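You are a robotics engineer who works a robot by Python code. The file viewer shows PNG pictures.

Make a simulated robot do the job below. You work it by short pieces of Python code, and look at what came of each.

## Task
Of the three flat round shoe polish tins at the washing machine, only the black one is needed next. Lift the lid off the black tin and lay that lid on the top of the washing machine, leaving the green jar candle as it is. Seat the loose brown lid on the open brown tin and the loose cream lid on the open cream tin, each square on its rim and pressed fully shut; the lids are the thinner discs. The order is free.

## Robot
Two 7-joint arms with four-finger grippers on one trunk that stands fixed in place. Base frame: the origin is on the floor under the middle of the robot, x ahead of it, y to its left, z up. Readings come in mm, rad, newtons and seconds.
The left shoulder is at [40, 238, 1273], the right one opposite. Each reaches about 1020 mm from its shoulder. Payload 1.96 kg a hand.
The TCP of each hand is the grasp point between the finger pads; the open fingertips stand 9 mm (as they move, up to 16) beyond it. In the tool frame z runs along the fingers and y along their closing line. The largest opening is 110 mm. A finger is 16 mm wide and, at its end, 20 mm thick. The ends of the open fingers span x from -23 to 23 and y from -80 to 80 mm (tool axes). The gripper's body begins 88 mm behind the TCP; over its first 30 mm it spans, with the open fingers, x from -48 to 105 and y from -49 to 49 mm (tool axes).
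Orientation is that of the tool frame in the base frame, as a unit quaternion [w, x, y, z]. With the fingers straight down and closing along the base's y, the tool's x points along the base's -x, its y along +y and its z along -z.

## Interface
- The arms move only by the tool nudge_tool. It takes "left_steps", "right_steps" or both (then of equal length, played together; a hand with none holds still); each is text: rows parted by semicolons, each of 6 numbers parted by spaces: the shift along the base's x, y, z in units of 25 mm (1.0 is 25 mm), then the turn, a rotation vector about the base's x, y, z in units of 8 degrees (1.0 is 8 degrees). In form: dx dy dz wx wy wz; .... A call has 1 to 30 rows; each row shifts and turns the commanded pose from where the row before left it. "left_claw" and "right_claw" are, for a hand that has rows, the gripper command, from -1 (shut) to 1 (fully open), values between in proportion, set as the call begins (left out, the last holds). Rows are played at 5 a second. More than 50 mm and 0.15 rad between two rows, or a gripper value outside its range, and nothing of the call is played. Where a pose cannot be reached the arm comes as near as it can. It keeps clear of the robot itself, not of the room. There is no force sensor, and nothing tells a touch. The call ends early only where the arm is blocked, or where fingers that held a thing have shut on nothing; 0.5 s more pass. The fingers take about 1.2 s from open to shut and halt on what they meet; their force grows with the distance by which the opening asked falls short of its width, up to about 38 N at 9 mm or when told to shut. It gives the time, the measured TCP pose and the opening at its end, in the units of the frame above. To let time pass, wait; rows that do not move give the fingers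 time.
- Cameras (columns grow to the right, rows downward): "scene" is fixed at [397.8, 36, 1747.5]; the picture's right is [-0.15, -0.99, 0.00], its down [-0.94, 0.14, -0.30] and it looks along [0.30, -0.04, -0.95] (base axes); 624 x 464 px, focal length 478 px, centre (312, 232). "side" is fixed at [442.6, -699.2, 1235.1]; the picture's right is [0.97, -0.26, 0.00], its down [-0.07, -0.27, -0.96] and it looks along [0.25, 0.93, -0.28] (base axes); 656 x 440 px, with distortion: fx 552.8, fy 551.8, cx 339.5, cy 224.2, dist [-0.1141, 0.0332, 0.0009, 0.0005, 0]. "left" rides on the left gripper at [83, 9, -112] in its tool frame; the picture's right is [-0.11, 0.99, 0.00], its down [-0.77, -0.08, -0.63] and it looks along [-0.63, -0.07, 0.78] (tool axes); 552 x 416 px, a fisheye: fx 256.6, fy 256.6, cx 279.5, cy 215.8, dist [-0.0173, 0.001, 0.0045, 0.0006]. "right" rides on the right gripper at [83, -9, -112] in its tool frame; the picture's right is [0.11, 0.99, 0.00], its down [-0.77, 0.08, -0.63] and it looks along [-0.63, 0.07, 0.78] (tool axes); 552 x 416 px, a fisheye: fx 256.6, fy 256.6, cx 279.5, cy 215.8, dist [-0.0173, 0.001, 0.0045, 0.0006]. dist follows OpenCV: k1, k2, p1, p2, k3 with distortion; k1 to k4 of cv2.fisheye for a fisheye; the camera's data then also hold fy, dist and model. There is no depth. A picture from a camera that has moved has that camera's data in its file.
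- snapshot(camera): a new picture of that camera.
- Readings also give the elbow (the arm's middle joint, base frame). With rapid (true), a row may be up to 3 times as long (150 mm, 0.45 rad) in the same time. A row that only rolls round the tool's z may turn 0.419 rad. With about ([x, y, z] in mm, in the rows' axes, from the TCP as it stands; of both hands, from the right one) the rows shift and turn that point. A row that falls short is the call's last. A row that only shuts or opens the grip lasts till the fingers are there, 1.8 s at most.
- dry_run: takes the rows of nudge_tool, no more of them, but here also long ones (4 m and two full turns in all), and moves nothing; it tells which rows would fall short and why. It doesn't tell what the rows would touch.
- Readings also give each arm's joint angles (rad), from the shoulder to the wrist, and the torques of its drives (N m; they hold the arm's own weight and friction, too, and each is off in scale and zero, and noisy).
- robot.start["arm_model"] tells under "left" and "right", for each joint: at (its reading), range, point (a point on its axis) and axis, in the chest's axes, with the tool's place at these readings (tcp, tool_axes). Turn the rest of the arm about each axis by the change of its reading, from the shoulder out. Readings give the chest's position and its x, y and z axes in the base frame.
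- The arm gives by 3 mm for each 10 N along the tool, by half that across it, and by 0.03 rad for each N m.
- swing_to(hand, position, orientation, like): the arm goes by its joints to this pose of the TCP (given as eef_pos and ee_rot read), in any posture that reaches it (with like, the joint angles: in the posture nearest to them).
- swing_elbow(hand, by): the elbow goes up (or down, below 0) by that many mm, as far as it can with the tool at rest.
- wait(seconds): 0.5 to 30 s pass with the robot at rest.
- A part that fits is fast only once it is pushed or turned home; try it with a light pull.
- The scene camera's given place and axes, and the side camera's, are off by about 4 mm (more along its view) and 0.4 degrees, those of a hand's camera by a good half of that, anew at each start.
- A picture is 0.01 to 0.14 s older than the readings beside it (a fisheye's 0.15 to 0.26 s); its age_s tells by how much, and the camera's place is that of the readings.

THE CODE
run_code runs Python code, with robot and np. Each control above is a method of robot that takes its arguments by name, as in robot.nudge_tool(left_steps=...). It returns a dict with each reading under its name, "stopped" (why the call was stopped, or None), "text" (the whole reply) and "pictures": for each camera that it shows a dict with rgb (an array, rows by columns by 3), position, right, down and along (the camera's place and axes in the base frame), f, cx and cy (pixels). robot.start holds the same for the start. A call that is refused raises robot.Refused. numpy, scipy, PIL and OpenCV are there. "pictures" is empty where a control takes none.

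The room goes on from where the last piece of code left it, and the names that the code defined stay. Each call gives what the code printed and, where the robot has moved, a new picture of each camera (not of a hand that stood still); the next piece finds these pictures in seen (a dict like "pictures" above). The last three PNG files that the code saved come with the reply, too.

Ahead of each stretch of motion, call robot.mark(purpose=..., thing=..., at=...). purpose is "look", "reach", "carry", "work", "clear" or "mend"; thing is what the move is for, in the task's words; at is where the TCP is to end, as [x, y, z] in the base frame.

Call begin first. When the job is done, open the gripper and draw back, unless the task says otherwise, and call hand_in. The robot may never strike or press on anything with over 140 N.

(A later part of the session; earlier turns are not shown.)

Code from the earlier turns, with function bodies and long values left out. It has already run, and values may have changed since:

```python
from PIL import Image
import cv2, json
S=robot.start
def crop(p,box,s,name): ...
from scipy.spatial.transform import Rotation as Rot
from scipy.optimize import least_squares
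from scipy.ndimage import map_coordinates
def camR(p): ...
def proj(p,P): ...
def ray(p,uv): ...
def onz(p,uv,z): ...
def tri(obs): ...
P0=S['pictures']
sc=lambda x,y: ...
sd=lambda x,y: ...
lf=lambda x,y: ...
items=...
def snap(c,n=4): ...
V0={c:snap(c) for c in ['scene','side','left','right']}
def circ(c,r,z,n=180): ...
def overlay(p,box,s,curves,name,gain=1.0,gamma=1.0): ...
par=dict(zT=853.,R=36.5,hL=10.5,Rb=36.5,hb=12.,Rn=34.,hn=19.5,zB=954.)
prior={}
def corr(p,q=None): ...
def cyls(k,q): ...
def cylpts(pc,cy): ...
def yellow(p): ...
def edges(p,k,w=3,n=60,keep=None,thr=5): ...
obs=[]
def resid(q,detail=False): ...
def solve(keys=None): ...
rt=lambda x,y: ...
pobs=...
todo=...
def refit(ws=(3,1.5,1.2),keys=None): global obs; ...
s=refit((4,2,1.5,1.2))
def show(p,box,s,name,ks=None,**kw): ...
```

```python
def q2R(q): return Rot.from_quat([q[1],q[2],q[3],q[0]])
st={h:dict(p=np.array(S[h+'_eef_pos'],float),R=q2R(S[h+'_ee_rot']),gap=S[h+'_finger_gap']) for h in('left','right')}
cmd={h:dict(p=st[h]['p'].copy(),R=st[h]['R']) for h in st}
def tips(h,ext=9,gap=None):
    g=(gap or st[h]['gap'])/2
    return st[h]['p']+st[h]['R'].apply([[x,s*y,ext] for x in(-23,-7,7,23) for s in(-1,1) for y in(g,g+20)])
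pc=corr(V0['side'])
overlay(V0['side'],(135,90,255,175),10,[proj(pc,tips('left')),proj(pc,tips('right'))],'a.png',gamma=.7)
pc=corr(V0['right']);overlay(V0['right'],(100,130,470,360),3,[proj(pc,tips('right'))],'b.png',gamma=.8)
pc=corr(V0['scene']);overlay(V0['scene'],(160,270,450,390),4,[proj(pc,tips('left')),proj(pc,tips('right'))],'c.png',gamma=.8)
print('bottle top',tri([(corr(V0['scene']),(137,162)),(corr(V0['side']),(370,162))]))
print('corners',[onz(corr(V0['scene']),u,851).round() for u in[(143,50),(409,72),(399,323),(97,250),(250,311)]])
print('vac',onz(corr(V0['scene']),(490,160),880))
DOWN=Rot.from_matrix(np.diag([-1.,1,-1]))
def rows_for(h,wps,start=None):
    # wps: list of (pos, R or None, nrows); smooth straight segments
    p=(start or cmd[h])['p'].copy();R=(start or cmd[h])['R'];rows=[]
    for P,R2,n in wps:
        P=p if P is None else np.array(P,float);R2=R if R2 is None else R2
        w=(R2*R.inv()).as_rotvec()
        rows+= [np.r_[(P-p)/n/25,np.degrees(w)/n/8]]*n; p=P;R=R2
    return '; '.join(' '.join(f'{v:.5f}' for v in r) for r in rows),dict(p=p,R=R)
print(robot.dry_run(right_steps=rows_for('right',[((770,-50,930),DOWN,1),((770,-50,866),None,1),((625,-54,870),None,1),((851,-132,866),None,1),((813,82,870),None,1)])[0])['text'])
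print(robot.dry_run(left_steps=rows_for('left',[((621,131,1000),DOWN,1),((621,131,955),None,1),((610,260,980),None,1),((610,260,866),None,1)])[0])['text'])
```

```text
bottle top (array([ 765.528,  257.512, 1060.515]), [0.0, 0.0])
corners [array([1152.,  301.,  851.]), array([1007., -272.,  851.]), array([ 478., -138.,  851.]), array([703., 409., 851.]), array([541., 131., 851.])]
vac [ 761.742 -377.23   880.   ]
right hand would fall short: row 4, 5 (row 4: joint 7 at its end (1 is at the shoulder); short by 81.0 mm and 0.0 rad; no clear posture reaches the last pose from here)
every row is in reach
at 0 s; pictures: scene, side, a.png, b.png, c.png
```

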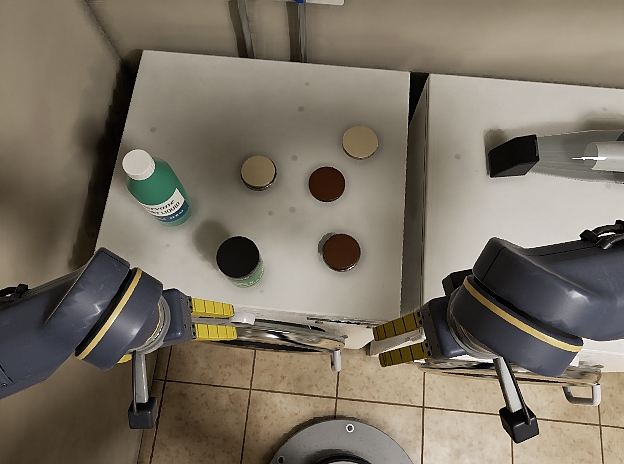

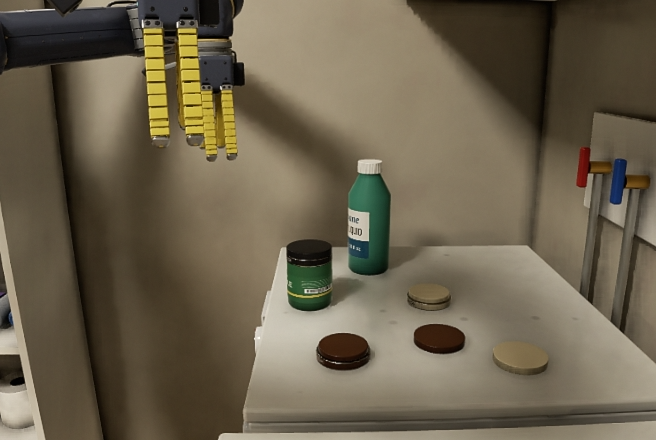

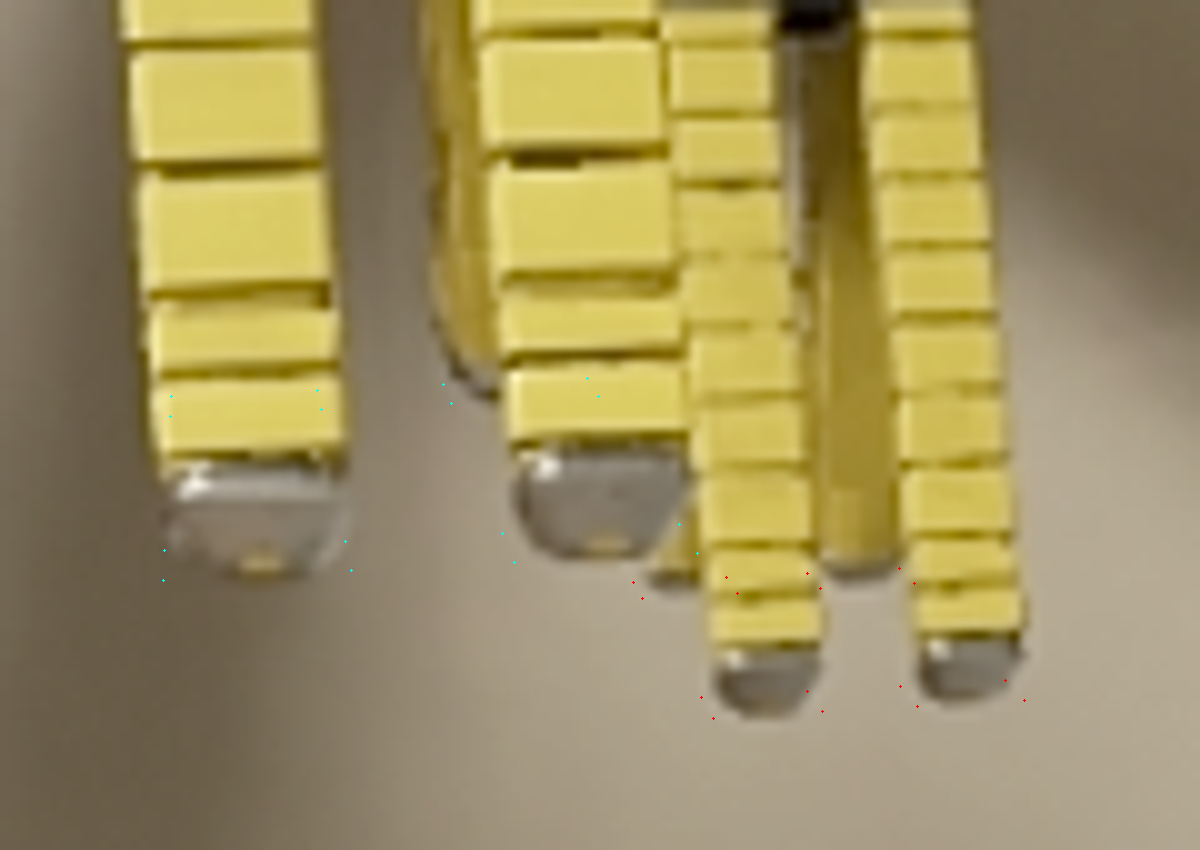

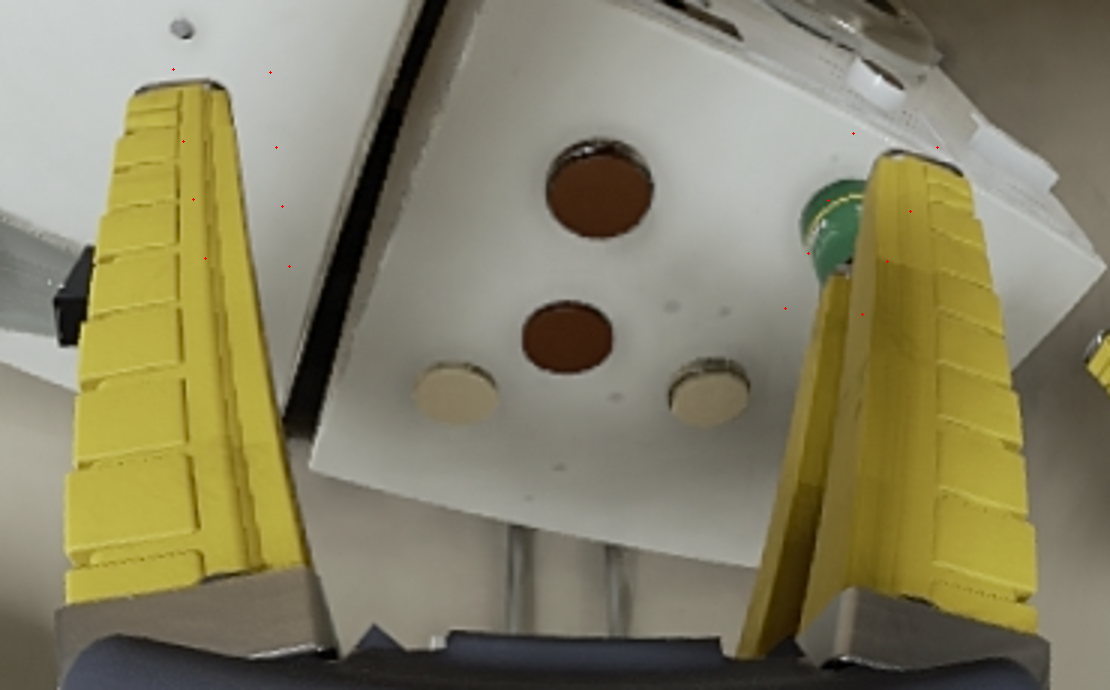

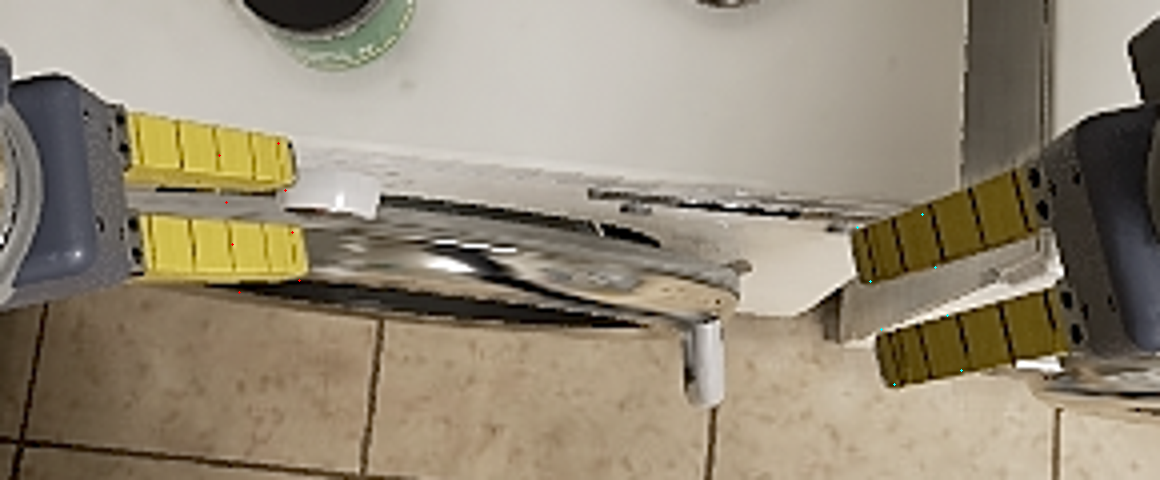

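```python
AM=S['arm_model'];CH=np.array([0,0,1273.])
def fk(h,q):
    m=AM[h];R=np.eye(3);t=np.zeros(3);pts=[]
    for i in range(7):
        a=np.array(m['axis'][i]);p=np.array(m['point'][i]);pts.append(R@p+t+CH)
        Ri=Rot.from_rotvec(a/np.linalg.norm(a)*(q[i]-m['at'][i])).as_matrix();t=R@(p-Ri@p)+t;R=R@Ri
    return R@np.array(m['tcp'])+t+CH,Rot.from_matrix(R@np.array(m['tool_axes']).T),np.array(pts)
def ik(h,P,R,q0,w=.5):
    rg=np.array(AM[h]['range']);q0=np.clip(q0,rg[:,0]+.03,rg[:,1]-.03)
    def f(q):
        p,r,_=fk(h,q);return np.r_[p-P,300*(r*R.inv()).as_rotvec(),w*(q-q0)]
    s=least_squares(f,q0,bounds=(rg[:,0]+.02,rg[:,1]-.02));return s.x,np.linalg.norm(s.fun[:6])
def ori(yaw,tilt=0,roll=0): return Rot.from_euler('z',yaw,degrees=True)*Rot.from_euler('y',-tilt,degrees=True)*DOWN*Rot.from_euler('z',roll,degrees=True)
qR=np.array(S['right_joint angles']);qL=np.array(S['left_joint angles'])
for name,G,yaws in[('clid',(851,-132,857),(8,20,30,40)),('ctin',(813.6,82,862),(22,35,45,55)),('ctin up',(813.6,82,900),(22,35,45,55))]:
  for tilt in(24,28):
    for yaw in yaws:
        R=ori(yaw,tilt);P=np.array(G)-R.apply([16,0,9]);q,e=ik('right',P,R,qR)
        print(name,tilt,yaw,q,round(e,1),fk('right',q)[2][3].round(),'|',robot.dry_run(right_steps=rows_for('right',[(P,R,1)])[0])['text'][:150])
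for G in[(770,-50,866),(625,-54,875)]:
    for yaw in(0,20,40):
        q,e=ik('right',np.array(G),ori(yaw),qR);print(G,yaw,q,round(e,1),fk('right',q)[2][3].round())
```

```text
clid 24 8 [ 1.312  0.183 -1.568  0.707 -2.206  1.135 -2.972] 0.0 [ 466. -287. 1160.] | every row is in reach
clid 24 20 [ 1.506  0.189 -2.167  0.829 -1.572  0.771 -2.982] 16.2 [ 478. -295. 1226.] | right hand would fall short: row 1 (row 1: joint 7 at its end (1 is at the shoulder); short by 30.0 mm and 0.035 rad; another posture of the arm reach
clid 24 30 [ 1.548  0.223 -2.237  0.958 -1.571  0.652 -2.982] 39.6 [ 477. -311. 1242.] | right hand would fall short: row 1 (row 1: joint 7 at its end (1 is at the shoulder); short by 82.0 mm and 0.087 rad; another posture of the arm reach
clid 24 40 [ 1.59   0.237 -2.322  1.06  -1.571  0.529 -2.982] 63.7 [ 476. -319. 1259.] | right hand would fall short: row 1 (row 1: joint 7 at its end (1 is at the shoulder); short by 135.0 mm and 0.192 rad; another posture of the arm reac
clid 28 8 [ 1.302  0.234 -1.579  0.823 -2.277  1.073 -2.845] 0.0 [ 462. -309. 1156.] | every row is in reach
clid 28 20 [ 1.495  0.207 -2.149  0.836 -1.573  0.71  -2.982] 4.2 [ 476. -302. 1222.] | right hand would fall short: row 1 (row 1: joint 7 at its end (1 is at the shoulder); short by 5.0 mm and 0.0 rad; another posture of the arm reaches 
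clid 28 30 [ 1.536  0.244 -2.218  0.965 -1.571  0.591 -2.982] 29.0 [ 475. -320. 1238.] | right hand would fall short: row 1 (row 1: joint 7 at its end (1 is at the shoulder); short by 60.0 mm and 0.087 rad; another posture of the arm reach
clid 28 40 [ 1.577  0.26  -2.302  1.066 -1.571  0.469 -2.982] 54.7 [ 474. -328. 1254.] | right hand would fall short: row 1 (row 1: joint 7 at its end (1 is at the shoulder); short by 117.0 mm and 0.175 rad; another posture of the arm reac
ctin 24 22 [ 1.443 -0.183 -2.138  0.546 -1.576  0.919 -2.982] 3.1 [ 464. -130. 1201.] | every row is in reach
ctin 24 35 [ 1.502 -0.096 -2.183  0.781 -1.571  0.769 -2.982] 27.6 [ 476. -169. 1224.] | right hand would fall short: row 1 (row 1: joint 7 at its end (1 is at the shoulder); short by 49.0 mm and 0.07 rad; another posture of the arm reache
ctin 24 45 [ 1.543 -0.06  -2.24   0.912 -1.571  0.652 -2.982] 50.1 [ 479. -186. 1240.] | right hand would fall short: row 1 (row 1: joint 7 at its end (1 is at the shoulder); short by 98.0 mm and 0.14 rad; another posture of the arm reache
ctin 24 55 [ 1.584 -0.044 -2.314  1.017 -1.571  0.531 -2.982] 73.7 [ 481. -194. 1256.] | right hand would fall short: row 1 (row 1: joint 7 at its end (1 is at the shoulder); short by 145.0 mm and 0.262 rad; another posture of the arm reac
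ctin 28 22 [ 1.304 -0.09  -1.604  0.665 -2.247  1.069 -2.937] 0.0 [ 462. -166. 1157.] | every row is in reach
ctin 28 35 [ 1.491 -0.081 -2.169  0.784 -1.572  0.71  -2.982] 15.5 [ 476. -175. 1220.] | right hand would fall short: row 1 (row 1: joint 7 at its end (1 is at the shoulder); short by 25.0 mm and 0.035 rad; another posture of the arm reach
ctin 28 45 [ 1.531 -0.041 -2.224  0.918 -1.571  0.593 -2.982] 39.5 [ 480. -194. 1236.] | right hand would fall short: row 1 (row 1: joint 7 at its end (1 is at the shoulder); short by 77.0 mm and 0.14 rad; another posture of the arm reache
ctin 28 55 [ 1.571 -0.022 -2.296  1.021 -1.571  0.473 -2.982] 64.6 [ 482. -204. 1251.] | right hand would fall short: row 1 (row 1: joint 7 at its end (1 is at the shoulder); short by 128.0 mm and 0.244 rad; another posture of the arm reac
ctin up 24 22 [ 1.472 -0.143 -1.979  0.609 -1.753  1.027 -2.982] 0.1 [ 470. -145. 1217.] | every row is in reach
ctin up 24 35 [ 1.562 -0.078 -2.165  0.833 -1.571  0.812 -2.982] 25.7 [ 479. -177. 1251.] | right hand would fall short: row 1 (row 1: joint 7 at its end (1 is at the shoulder); short by 46.0 mm and 0.07 rad; another posture of the arm reache
ctin up 24 45 [ 1.601 -0.042 -2.219  0.963 -1.571  0.692 -2.982] 49.2 [ 481. -193. 1266.] | right hand would fall short: row 1 (row 1: joint 7 at its end (1 is at the shoulder); short by 94.0 mm and 0.157 rad; another posture of the arm reach
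ctin up 24 55 [ 1.641 -0.026 -2.289  1.066 -1.571  0.569 -2.982] 73.6 [ 482. -202. 1282.] | right hand would fall short: row 1 (row 1: joint 7 at its end (1 is at the shoulder); short by 142.0 mm and 0.279 rad; another posture of the arm reac
ctin up 28 22 [ 1.357 -0.058 -1.602  0.75  -2.257  1.135 -2.917] 0.0 [ 470. -180. 1179.] | every row is in reach
ctin up 28 35 [ 1.552 -0.061 -2.151  0.839 -1.572  0.753 -2.982] 13.3 [ 480. -184. 1247.] | right hand would fall short: row 1 (row 1: joint 7 at its end (1 is at the shoulder); short by 21.0 mm and 0.035 rad; another posture of the arm reach
ctin up 28 45 [ 1.59  -0.022 -2.203  0.969 -1.571  0.634 -2.982] 38.3 [ 482. -202. 1262.] | right hand would fall short: row 1 (row 1: joint 7 at its end (1 is at the shoulder); short by 73.0 mm and 0.14 rad; another posture of the arm reache
ctin up 28 55 [ 1.629 -0.003 -2.273  1.072 -1.571  0.511 -2.982] 64.2 [ 483. -212. 1277.] | right hand would fall short: row 1 (row 1: joint 7 at its end (1 is at the shoulder); short by 127.0 mm and 0.262 rad; another posture of the arm reac
(770, -50, 866) 0 [ 1.461 -0.03  -2.103  0.577 -1.578  1.412 -2.982] 1.7 [ 477. -197. 1208.]
(770, -50, 866) 20 [ 1.553  0.06  -2.195  0.912 -1.571  1.196 -2.982] 36.5 [ 483. -238. 1246.]
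(770, -50, 866) 40 [ 1.648  0.072 -2.351  1.146 -1.571  0.957 -2.982] 75.6 [ 484. -247. 1284.]
(625, -54, 875) 0 [ 1.347  0.323 -1.669  1.446 -2.26   1.651 -2.486] 0.0 [ 459. -348. 1174.]
(625, -54, 875) 20 [ 1.374  0.32  -1.713  1.446 -2.214  1.609 -2.812] 0.0 [ 461. -347. 1184.]
(625, -54, 875) 40 [ 1.71   0.166 -2.31   1.451 -1.575  1.04  -2.982] 1.1 [ 479. -287. 1312.]
at 0 s; pictures: scene, side
```

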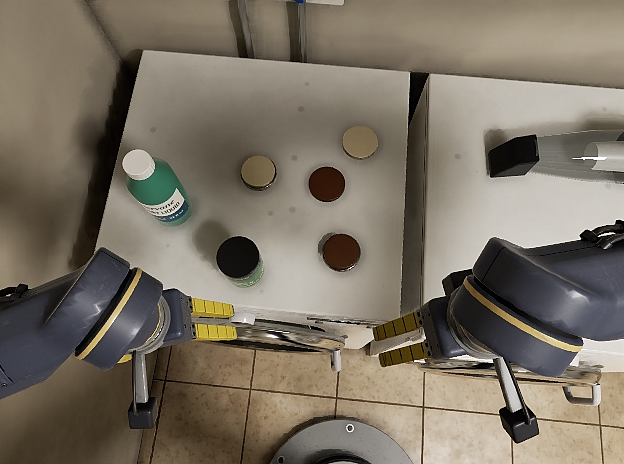

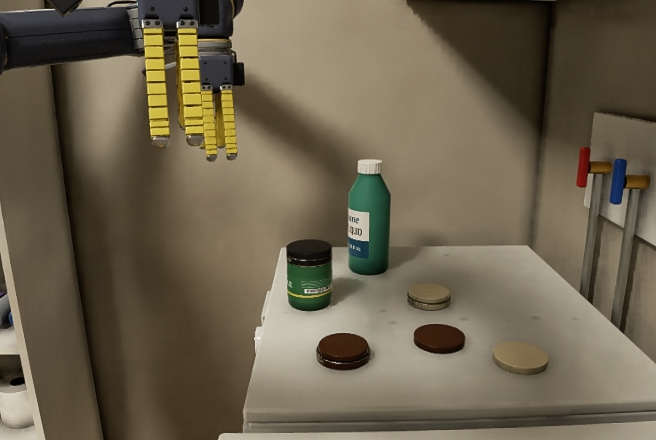

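```python
from scipy.spatial.transform import Slerp
log=[]
def path(h,P,R=None,via=(),n=None,v=32.,start=None):
    s0=start or cmd[h];p0=s0['p'];R0=s0['R'];R=R0 if R is None else R;P=np.array(P,float)
    C=np.array([p0,*via,P],float);u=np.linspace(0,1,400)
    from math import comb
    m=len(C)-1;B=sum(comb(m,i)*(u**i*(1-u)**(m-i))[:,None]*C[i] for i in range(m+1))
    L=np.r_[0,np.cumsum(np.linalg.norm(np.diff(B,axis=0),axis=1))]+u*1e-6;ang=(R*R0.inv()).magnitude()
    n=n or max(2,int(np.ceil(max(L[-1]/v,ang/.1))))
    t=np.arange(1,n+1)/n;s=.35*t+.65*(3*t*t-2*t**3)
    sl=Slerp([0,1],Rot.concatenate([R0,R]))
    return [(np.array([np.interp(x*L[-1],L,B[:,j]) for j in range(3)]),sl(min(x,1.)),1) for x in s]
def upd(r):
    for h in st:
        if h+'_eef_pos' in r: st[h]=dict(p=np.array(r[h+'_eef_pos'],float),R=q2R(r[h+'_ee_rot']),gap=r[h+'_finger_gap'],q=np.array(r[h+'_joint angles']),tau=np.array(r[h+'_joint torques']))
def play(gap={},**w):
    kw={};ends={}
    for h,wp in w.items():
        kw[h+'_steps'],ends[h]=rows_for(h,wp)
        if h in gap: kw[h+'_claw']=float(np.clip(2*gap[h]/110-1,-1,1))
    r=robot.nudge_tool(**kw);upd(r);cmd.update(ends)
    if r['stopped']: print('STOPPED',r['stopped'],r['text'])
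    for h in w:
        print(h,'t',r['t'],'pos',st[h]['p'],'err',st[h]['p']-cmd[h]['p'],'rot err deg',np.degrees((st[h]['R']*cmd[h]['R'].inv()).as_rotvec()),'gap',st[h]['gap'],'\n  q',st[h]['q'],'tau',st[h]['tau'])
        log.append((h,dict(cmd[h]),dict(st[h])))
    return r
P=[770,-50,915];wp=path('right',P,ori(-20),via=[(700,-65,1040)])
d=robot.dry_run(right_steps=rows_for('right',wp+[((770,-50,860),None,2)])[0])['text'];print(d)
if 'every row' in d:
    robot.mark(purpose='reach',thing='loose brown lid',at=[770,-50,866])
    r=play(right=wp,gap={'right':90});print(r['text'])
```

```text
every row is in reach
right t 3.3 pos [768.4 -52.  915.8] err [-1.6 -2.   0.8] rot err deg [0.04  0.226 0.19 ] gap 90.7 
  q [ 1.417  0.044 -1.648  0.665 -2.108  1.682 -2.674] tau [37.61 -1.51  7.8   0.19 -0.06 -0.11  0.05]
t: 3.3
left_eef_pos: [486.2, 205.4, 1105.8]
left_ee_rot: [0.0, -0.026, 1.0, -0.001]
left_finger_gap: 109.9
left_joint angles: [1.682, 0.794, -1.541, 2.117, -2.1, 1.986, -2.417]
left_joint torques: [23.74, 0.14, 10.63, -2.28, 0.0, -0.14, 0.19]
left_elbow: [370.7, 532.3, 1311.3]
right_eef_pos: [768.4, -52.0, 915.8]
right_ee_rot: [-0.002, 0.172, 0.985, 0.0]
right_finger_gap: 90.7
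right_joint angles: [1.417, 0.044, -1.648, 0.665, -2.108, 1.682, -2.674]
right_joint torques: [37.61, -1.51, 7.8, 0.19, -0.06, -0.11, 0.05]
right_elbow: [480.1, -224.5, 1199.9]
right joints allow a turn about the tool's z of: [5.76, -0.349]
chest position: [0.3, -0.6, 1273.1]
chest axes: [[1.0, 0.0, 0.0], [0.0, 1.0, 0.0], [0.0, 0.0, 1.0]]
at 3 s; pictures: scene, right, side
```

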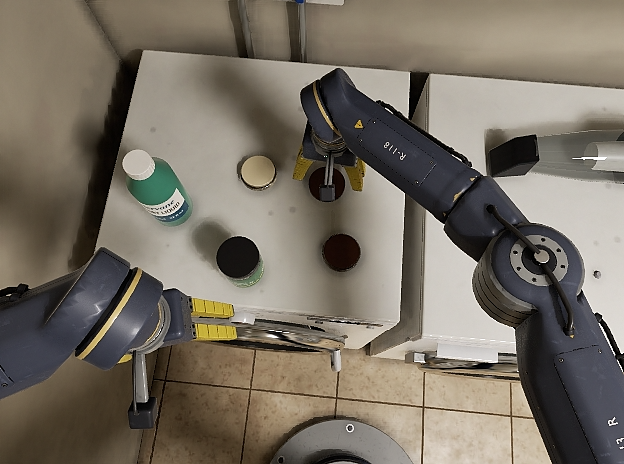

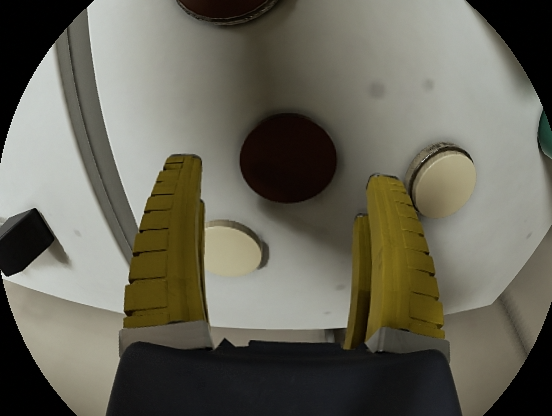

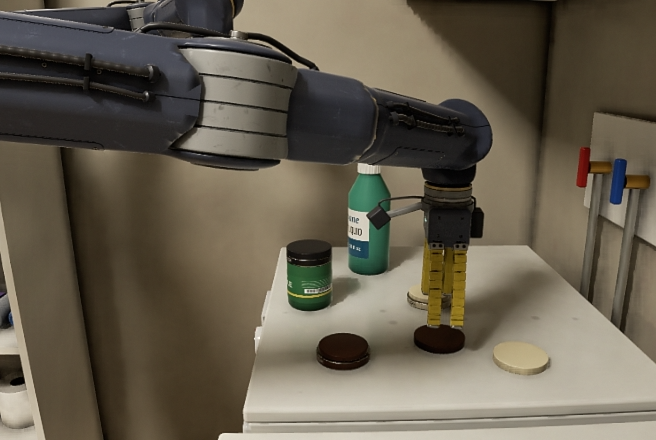

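```python
def corr(p,q=None):
    q=q or par; c=p['cam']; R=camR(p); U,_,Vt=np.linalg.svd(R);R=U@Vt
    r=np.array([q[f'{c}_r{i}'] for i in range(3)]);t=np.array([q[f'{c}_t{i}'] for i in range(3)])
    if 'id' in p:
        r=r+[q[f"{p['id']}_r{i}"] for i in range(3)];t=t+[q[f"{p['id']}_t{i}"] for i in range(3)]
    o=dict(p); o['position']=np.array(p['position'])+t@R
    o['right'],o['down'],o['along']=Rot.from_rotvec(r/1000).as_matrix()@R; return o
nv=[0]
def reg(p):
    nv[0]+=1;p['id']=f'v{nv[0]}'
    for i in range(3):
        par[f"{p['id']}_t{i}"]=0.;prior[f"{p['id']}_t{i}"]=(0,.6);par[f"{p['id']}_r{i}"]=0.;prior[f"{p['id']}_r{i}"]=(0,2.)
    return p
def yellow(p):
    a=p['rgb'].astype(float); m=(a[...,2]<.42*a[...,1])&(a[...,1]>.65*a[...,0])&(a[...,0]>a[...,1])&(a[...,0]>30)
    m=cv2.morphologyEx(m.astype(np.uint8),cv2.MORPH_OPEN,np.ones((3,3),np.uint8))
    return cv2.dilate(m,np.ones((11,11),np.uint8))>0
def spot(p,k,w=7):
    u=proj(corr(p),[par[k+'_x'],par[k+'_y'],par['zT']])[0]
    for _ in range(3):
        x0,y0=int(round(u[0])),int(round(u[1]));Y,X=np.mgrid[y0-w:y0+w+1,x0-w:x0+w+1];a=p['flt'][Y,X].mean(2)
        rr=np.hypot(X-u[0],Y-u[1]);m=rr>w-1.5;A=np.stack([X*0+1,X-x0,Y-y0],-1);bg=A@np.linalg.lstsq(A[m],a[m],rcond=None)[0]
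        d=(bg-a)*(~m);d=np.clip(d-.3*d.max(),0,None);u=np.array([(d*X).sum(),(d*Y).sum()])/d.sum()
    return u
reg(V0['left']);reg(V0['right'])
V1={c:snap(c,2) for c in('scene','side','right')};reg(V1['right'])
todo+=[(V1['right'],k,None) for k in('creamtin','browntin','brownlid','creamlid')]
pobs+=[(V1['right'],'s2',spot(V1['right'],'s2',14)),(V1['right'],'s3',spot(V1['right'],'s3',10))]
def rep(s):
    for k in par:
        if k in s and not k.startswith('v'): print(k,round(par[k],2),'+-',round(s[k],2),end='; ')
    print()
s=refit((4,2,1.5)); resid(par,True);rep(s)
show(V1['right'],(150,0,490,290),4,'a.png',gamma=.6)
overlay(V1['side'],(400,280,480,360),11,[proj(corr(V1['side']),tips('right'))],'b.png',gamma=.6)
overlay(V1['scene'],(280,135,380,215),10,[proj(corr(V1['scene']),tips('right'))],'c.png',gamma=.6)
print(fk('right',st['right']['q'])[0],fk('right',qR)[0])
```

```text
scene black 33 med 0.02 mad 0.07
scene creamtin 56 med -0.2 mad 0.27
scene browntin 52 med 0.1 mad 0.15
scene brownlid 60 med 0.04 mad 0.07
scene creamlid 50 med -0.2 mad 0.25
side black 30 med -0.07 mad 0.14
side creamtin 55 med -0.02 mad 0.13
side browntin 60 med -0.03 mad 0.19
side brownlid 60 med -0.0 mad 0.06
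side creamlid 60 med 0.11 mad 0.15
right creamtin 55 med -0.13 mad 0.15
right browntin 60 med 0.06 mad 0.11
right brownlid 60 med -0.03 mad 0.06
right creamlid 50 med 0.01 mad 0.11
left creamtin 51 med -0.1 mad 0.22
left black 32 med 0.03 mad 0.05
right creamtin 42 med 0.04 mad 0.34
right browntin 12 med 0.1 mad 0.93
right brownlid 55 med -0.01 mad 0.18
right creamlid 36 med 0.04 mad 0.08
scene s1 [-0.105  0.156]
side s1 [0.03  0.142]
right s1 [0.111 0.257]
scene s2 [0.193 0.136]
side s2 [0.373 0.213]
left s2 [0.394 0.495]
right s2 [-0.114  0.374]
scene s3 [-0.036  0.295]
side s3 [-0.115  0.038]
right s3 [0.049 0.479]
left s1 [-0.198  0.111]
right s2 [ 0.073 -0.141]
right s3 [-0.059  0.085]
zT 846.61 +- 1.63; R 36.78 +- 0.13; hL 10.53 +- 0.26; Rb 36.29 +- 0.16; hb 13.11 +- 0.67; Rn 33.05 +- 0.33; hn 20.28 +- 0.39; zB 947.46 +- 1.55; black_x 624.03 +- 1.37; black_y 133.14 +- 1.24; creamtin_x 818.92 +- 1.54; creamtin_y 83.95 +- 1.36; browntin_x 628.65 +- 1.31; browntin_y -53.91 +- 1.17; brownlid_x 774.67 +- 1.43; brownlid_y -49.11 +- 1.22; creamlid_x 857.04 +- 1.54; creamlid_y -132.19 +- 1.26; s1_x 845.1 +- 1.6; s1_y 7.58 +- 1.39; s2_x 732.8 +- 1.43; s2_y 26.82 +- 1.28; s3_x 731.54 +- 1.45; s3_y 71.37 +- 1.33; scene_t0 0.18 +- 2.13; scene_r0 -1.56 +- 2.2; scene_t1 2.41 +- 2.0; scene_r1 1.11 +- 2.44; scene_t2 2.64 +- 2.41; scene_r2 -3.2 +- 1.99; scene_b -0.15 +- 0.07; side_t0 -0.13 +- 1.85; side_r0 1.7 +- 1.25; side_t1 3.05 +- 1.66; side_r1 -8.15 +- 2.09; side_t2 -1.6 +- 1.96; side_r2 0.18 +- 1.23; side_b -0.15 +- 0.07; left_t0 2.48 +- 1.23; left_r0 1.71 +- 2.17; left_t1 0.1 +- 1.17; left_r1 -4.52 +- 2.34; left_t2 1.06 +- 1.96; left_r2 0.68 +- 2.72; left_b -0.26 +- 0.1; right_t0 -2.31 +- 1.15; right_r0 0.16 +- 1.82; right_t1 1.02 +- 1.1; right_r1 0.91 +- 1.83; right_t2 -2.43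 +- 1.62; right_r2 2.99 +- 1.96; right_b -0.11 +- 0.06; 
[769.654 -52.667 914.692] [ 429.163 -123.727 1175.782]
at 3 s; pictures: a.png, b.png, c.png
```

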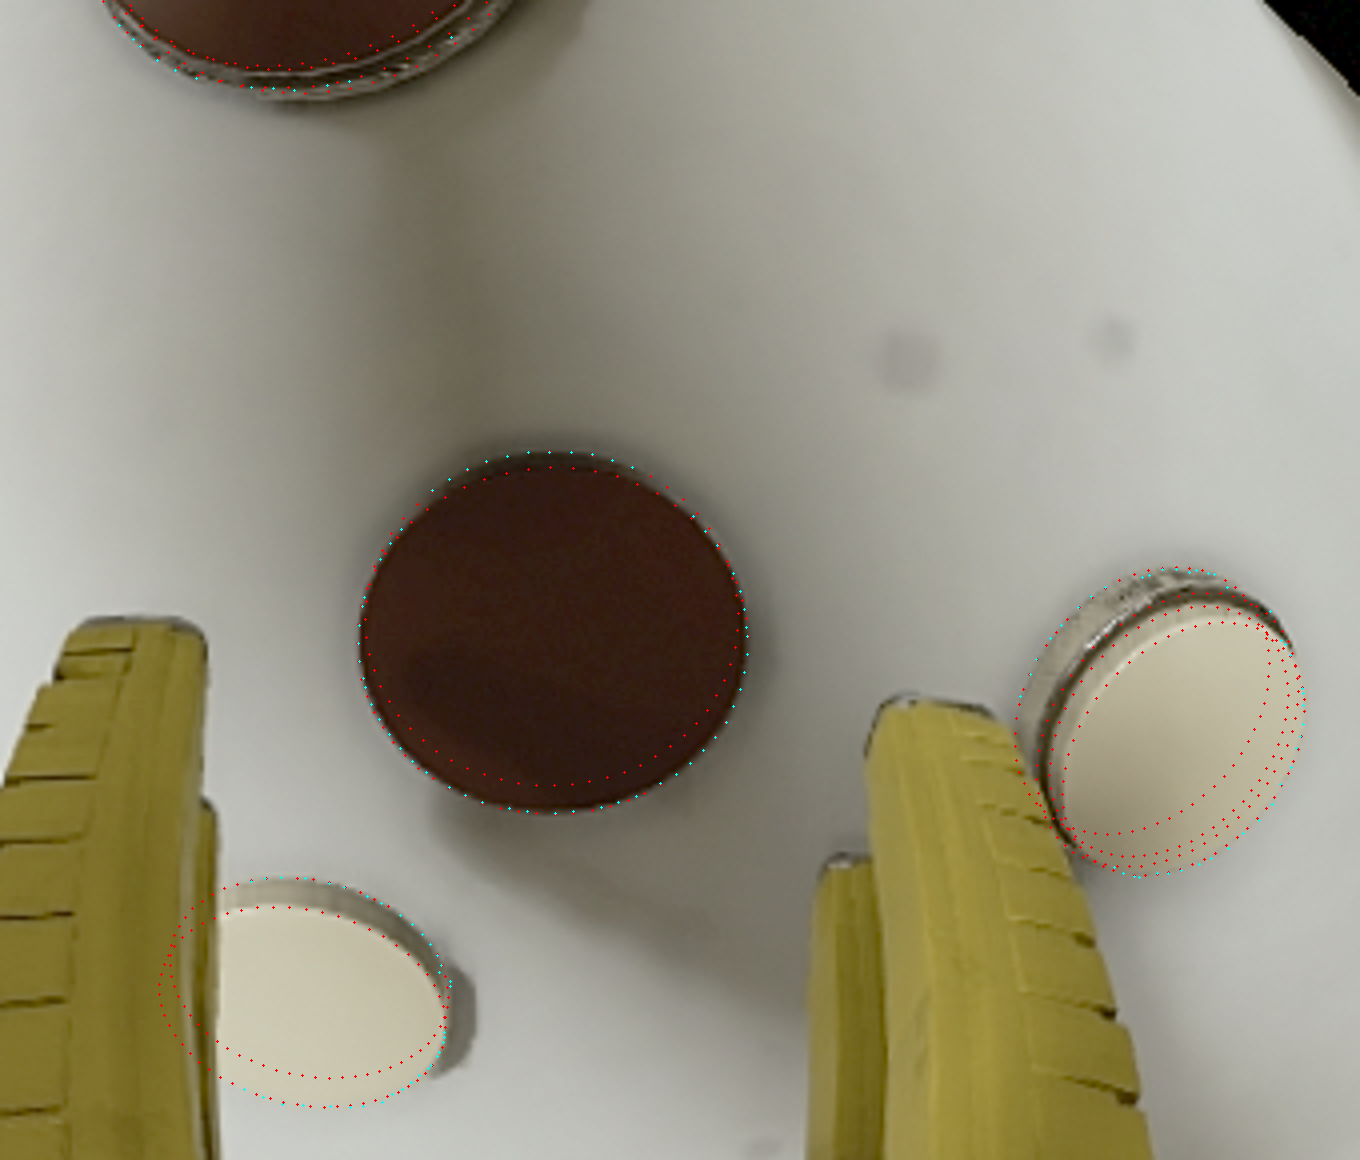

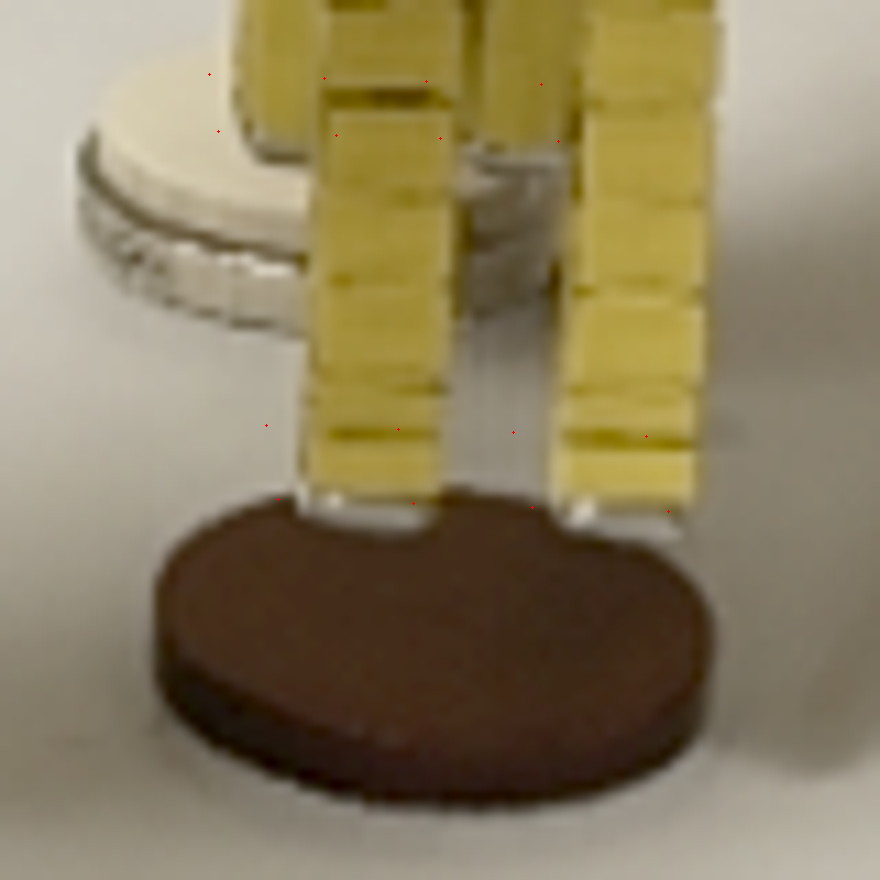

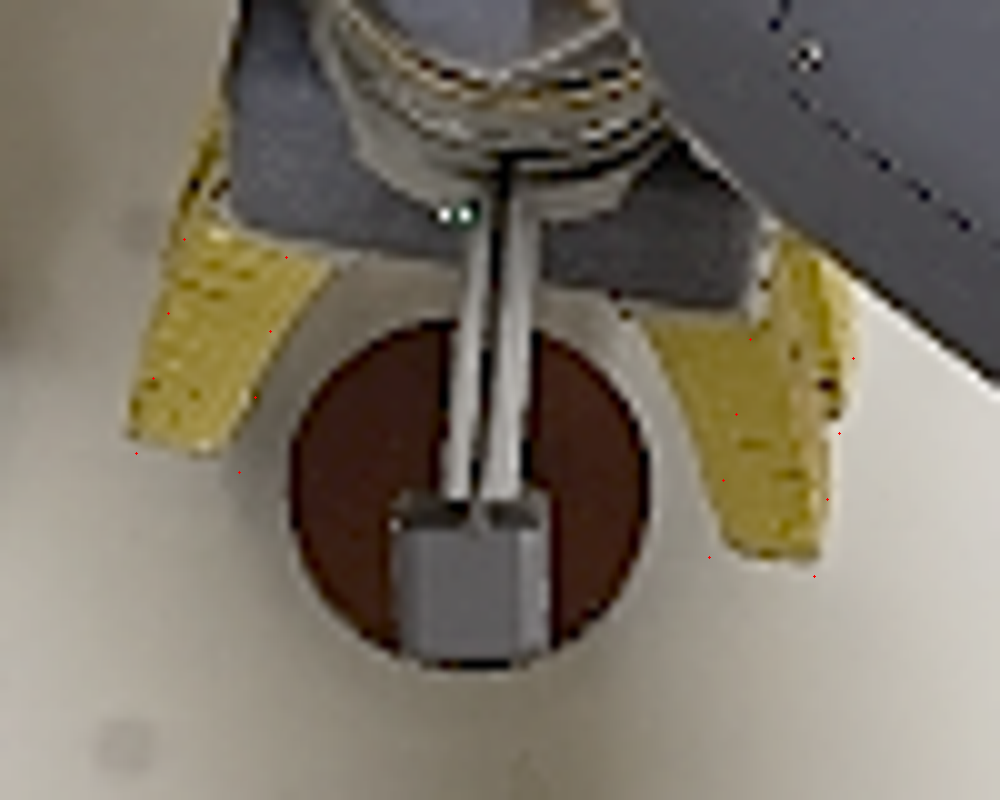

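```python
tobs=[]
def toolpt(s,v): return s['p']+s['R'].apply(v)
st0={h:dict(p=np.array(S[h+'_eef_pos'],float),R=q2R(S[h+'_ee_rot'])) for h in st}
def fingermid(p,row,u0,half):
    a=p['flt'][row-1:row+2].mean(0);y=a[:,1]-a[:,2];x=np.arange(int(u0-half),int(u0+half)+1);print(row,dict(zip(x.tolist(),a[x,1].round().astype(int).tolist())))
# (view, world point, pixel, weights in 1/px)
tobs+=[(V0['side'],toolpt(st0['right'],[0,-78,0]),(135+(255+603)/2/10-.5,0),(1/.9,0)),
       (V0['side'],toolpt(st0['left'],[0,-78,0]),(135+(766+969)/2/10-.5,0),(1/.6,0)),
       (V1['side'],toolpt(st['right'],[0,-68,5]),(400+499/11-.5,0),(1/.6,0))]
_res0=resid
def resid(q,detail=False):
    r=[_res0(q,detail)]
    for p,X,uv,w in tobs:
        e=(proj(corr(p,q),X)[0]-uv)*np.array(w); r+= [e/3]*9
        if detail: print('tool',p['cam'],e)
    return np.concatenate(r)
todo=[t for t in todo if not(t[0] is V1['right'] and t[1]=='browntin')]
s=refit((2,1.5)); resid(par,True);rep(s);print({k:round(v,2) for k,v in par.items() if k[0]=='v'})
show(V1['right'],(150,0,490,290),4,'a.png',ks=['browntin','brownlid','creamlid','creamtin'],gamma=.6)
overlay(V1['side'],(400,280,480,360),11,[proj(corr(V1['side']),tips('right',12,94))],'b.png',gamma=.6)
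overlay(V1['right'],(140,130,430,250),4,[proj(corr(V1['right']),tips('right',12,94))],'c.png',gamma=.6)
```

```text
scene black 33 med 0.02 mad 0.07
scene creamtin 56 med -0.25 mad 0.28
scene browntin 52 med 0.1 mad 0.16
scene brownlid 60 med 0.06 mad 0.08
scene creamlid 50 med -0.21 mad 0.27
side black 30 med -0.09 mad 0.14
side creamtin 55 med -0.01 mad 0.11
side browntin 60 med -0.01 mad 0.2
side brownlid 60 med -0.0 mad 0.06
side creamlid 60 med 0.1 mad 0.16
right creamtin 55 med -0.11 mad 0.13
right browntin 60 med 0.08 mad 0.13
right brownlid 60 med -0.02 mad 0.06
right creamlid 50 med 0.01 mad 0.11
left creamtin 52 med -0.1 mad 0.23
left black 32 med 0.02 mad 0.04
right creamtin 41 med 0.11 mad 0.4
right brownlid 55 med -0.01 mad 0.14
right creamlid 36 med 0.02 mad 0.09
scene s1 [-0.116  0.154]
side s1 [0.014 0.109]
right s1 [0.08 0.26]
scene s2 [0.258 0.2  ]
side s2 [0.277 0.23 ]
left s2 [0.221 0.431]
right s2 [-0.168  0.322]
scene s3 [-0.017  0.406]
side s3 [-0.263  0.032]
right s3 [0.024 0.41 ]
left s1 [-0.301  0.149]
right s2 [ 0.091 -0.137]
right s3 [-0.051  0.108]
tool side [0.174 0.   ]
tool side [-0.1  0. ]
tool side [-0.896  0.   ]
zT 847.17 +- 1.55; R 36.75 +- 0.13; hL 10.47 +- 0.26; Rb 36.33 +- 0.17; hb 12.63 +- 0.73; Rn 33.01 +- 0.32; hn 20.15 +- 0.38; zB 947.83 +- 1.46; black_x 622.48 +- 0.67; black_y 133.61 +- 1.21; creamtin_x 816.98 +- 0.9; creamtin_y 84.6 +- 1.32; browntin_x 627.15 +- 0.6; browntin_y -53.15 +- 1.12; brownlid_x 772.84 +- 0.78; brownlid_y -48.57 +- 1.15; creamlid_x 855.12 +- 0.94; creamlid_y -131.4 +- 1.15; s1_x 843.1 +- 1.01; s1_y 8.19 +- 1.32; s2_x 730.83 +- 0.78; s2_y 27.27 +- 1.23; s3_x 729.49 +- 0.8; s3_y 71.86 +- 1.29; scene_t0 -0.56 +- 2.13; scene_r0 -0.8 +- 2.15; scene_t1 3.23 +- 1.95; scene_r1 0.69 +- 2.44; scene_t2 2.82 +-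 2.1; scene_r2 -3.11 +- 1.86; scene_b -0.17 +- 0.07; side_t0 -1.08 +- 1.37; side_r0 1.63 +- 1.24; side_t1 2.83 +- 1.65; side_r1 -7.3 +- 1.84; side_t2 -0.4 +- 1.56; side_r2 -0.04 +- 1.23; side_b -0.16 +- 0.07; left_t0 2.55 +- 1.23; left_r0 1.3 +- 2.16; left_t1 -0.52 +- 1.08; left_r1 -4.76 +- 2.34; left_t2 0.73 +- 1.87; left_r2 0.79 +- 2.71; left_b -0.28 +- 0.1; right_t0 -2.3 +- 1.13; right_r0 -1.51 +- 1.86; right_t1 0.66 +- 0.99; right_r1 -0.23 +- 1.82; right_t2 -3.72 +- 1.22; right_r2 3.83 +- 1.9; right_b -0.1 +- 0.06; 
{'v1_t0': 0.41, 'v1_r0': 0.58, 'v1_t1': -0.08, 'v1_r1': -2.12, 'v1_t2': 0.05, 'v1_r2': 0.35, 'v2_t0': -0.02, 'v2_r0': 0.31, 'v2_t1': 0.1, 'v2_r1': -0.28, 'v2_t2': 0.25, 'v2_r2': -1.13, 'v3_t0': -0.35, 'v3_r0': -0.98, 'v3_t1': 0.01, 'v3_r1': 0.18, 'v3_t2': -0.48, 'v3_r2': 2.84}
at 3 s; pictures: a.png, b.png, c.png
```

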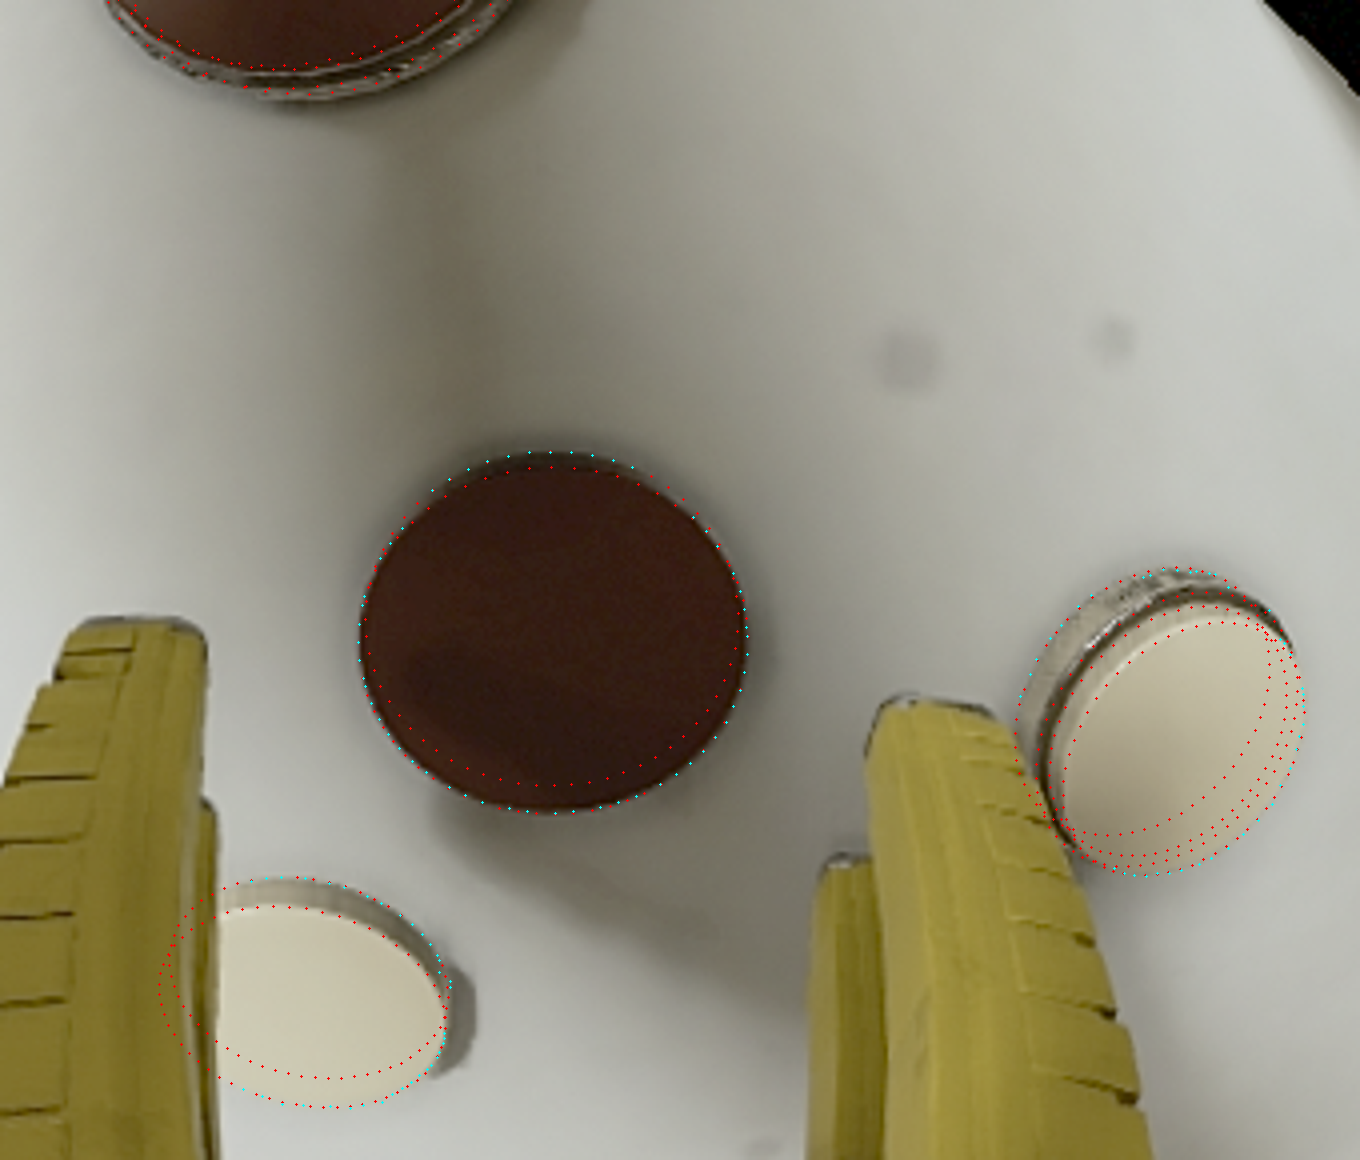

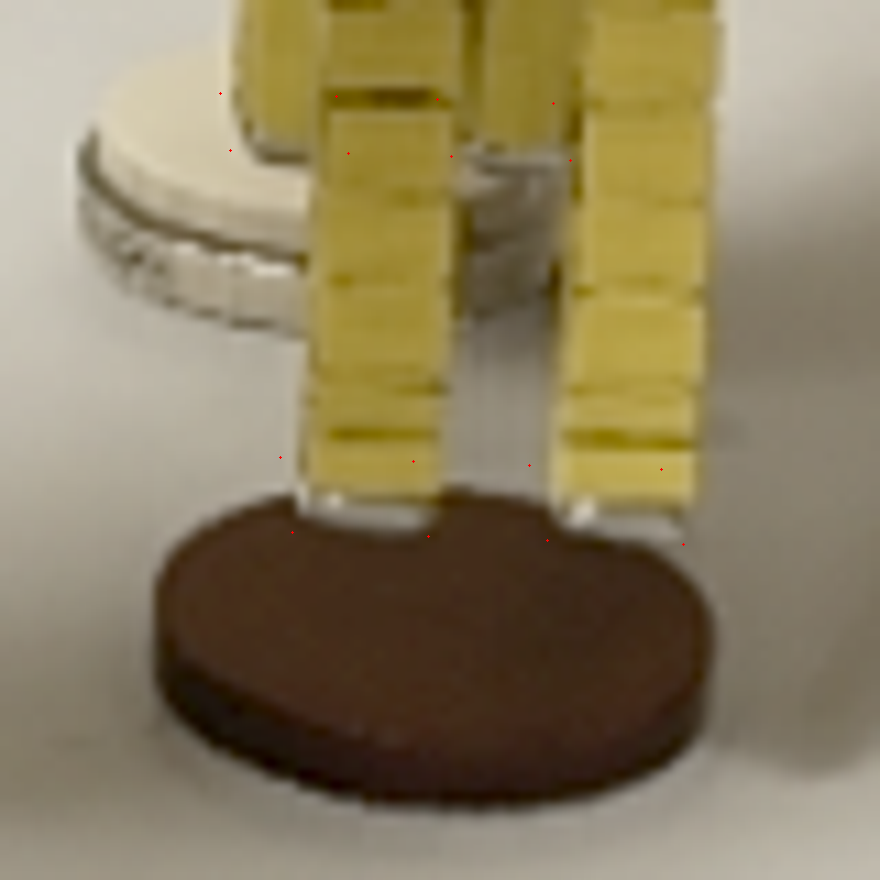

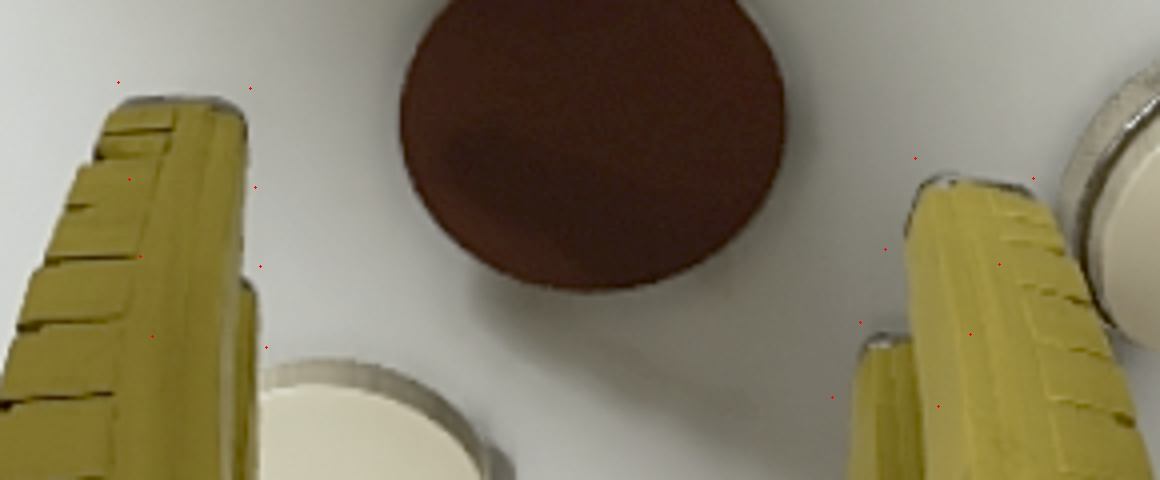

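```python
robot.mark(purpose='reach',thing='loose brown lid',at=[772.6,-48.6,865])
r=play(right=path('right',[773.4,-46.6,864.8],via=[(773.4,-46.6,890)],n=5),gap={'right':82})
V2={c:snap(c,2) for c in('scene','side','right')};reg(V2['right']);st2=dict(st['right'])
show(V2['right'],(150,60,490,330),4,'a.png',ks=['brownlid','creamlid','creamtin'],gamma=.6)
overlay(V2['side'],(400,295,480,375),11,[proj(corr(V2['side']),tips('right',13.5,84)),cylpts(corr(V2['side']),cyls('brownlid',par)[0])[::3]],'b.png',gamma=.6)
```

```text
right t 4.8 pos [771.8 -47.4 865.9] err [-1.6 -0.8  1.1] rot err deg [0.    0.    0.077] gap 82.7 
  q [ 1.347 -0.028 -1.646  0.506 -2.098  1.602 -2.723] tau [38.65 -2.51  5.85  0.41 -0.14 -0.02  0.1 ]
at 5 s; pictures: scene, right, side, a.png, b.png
```

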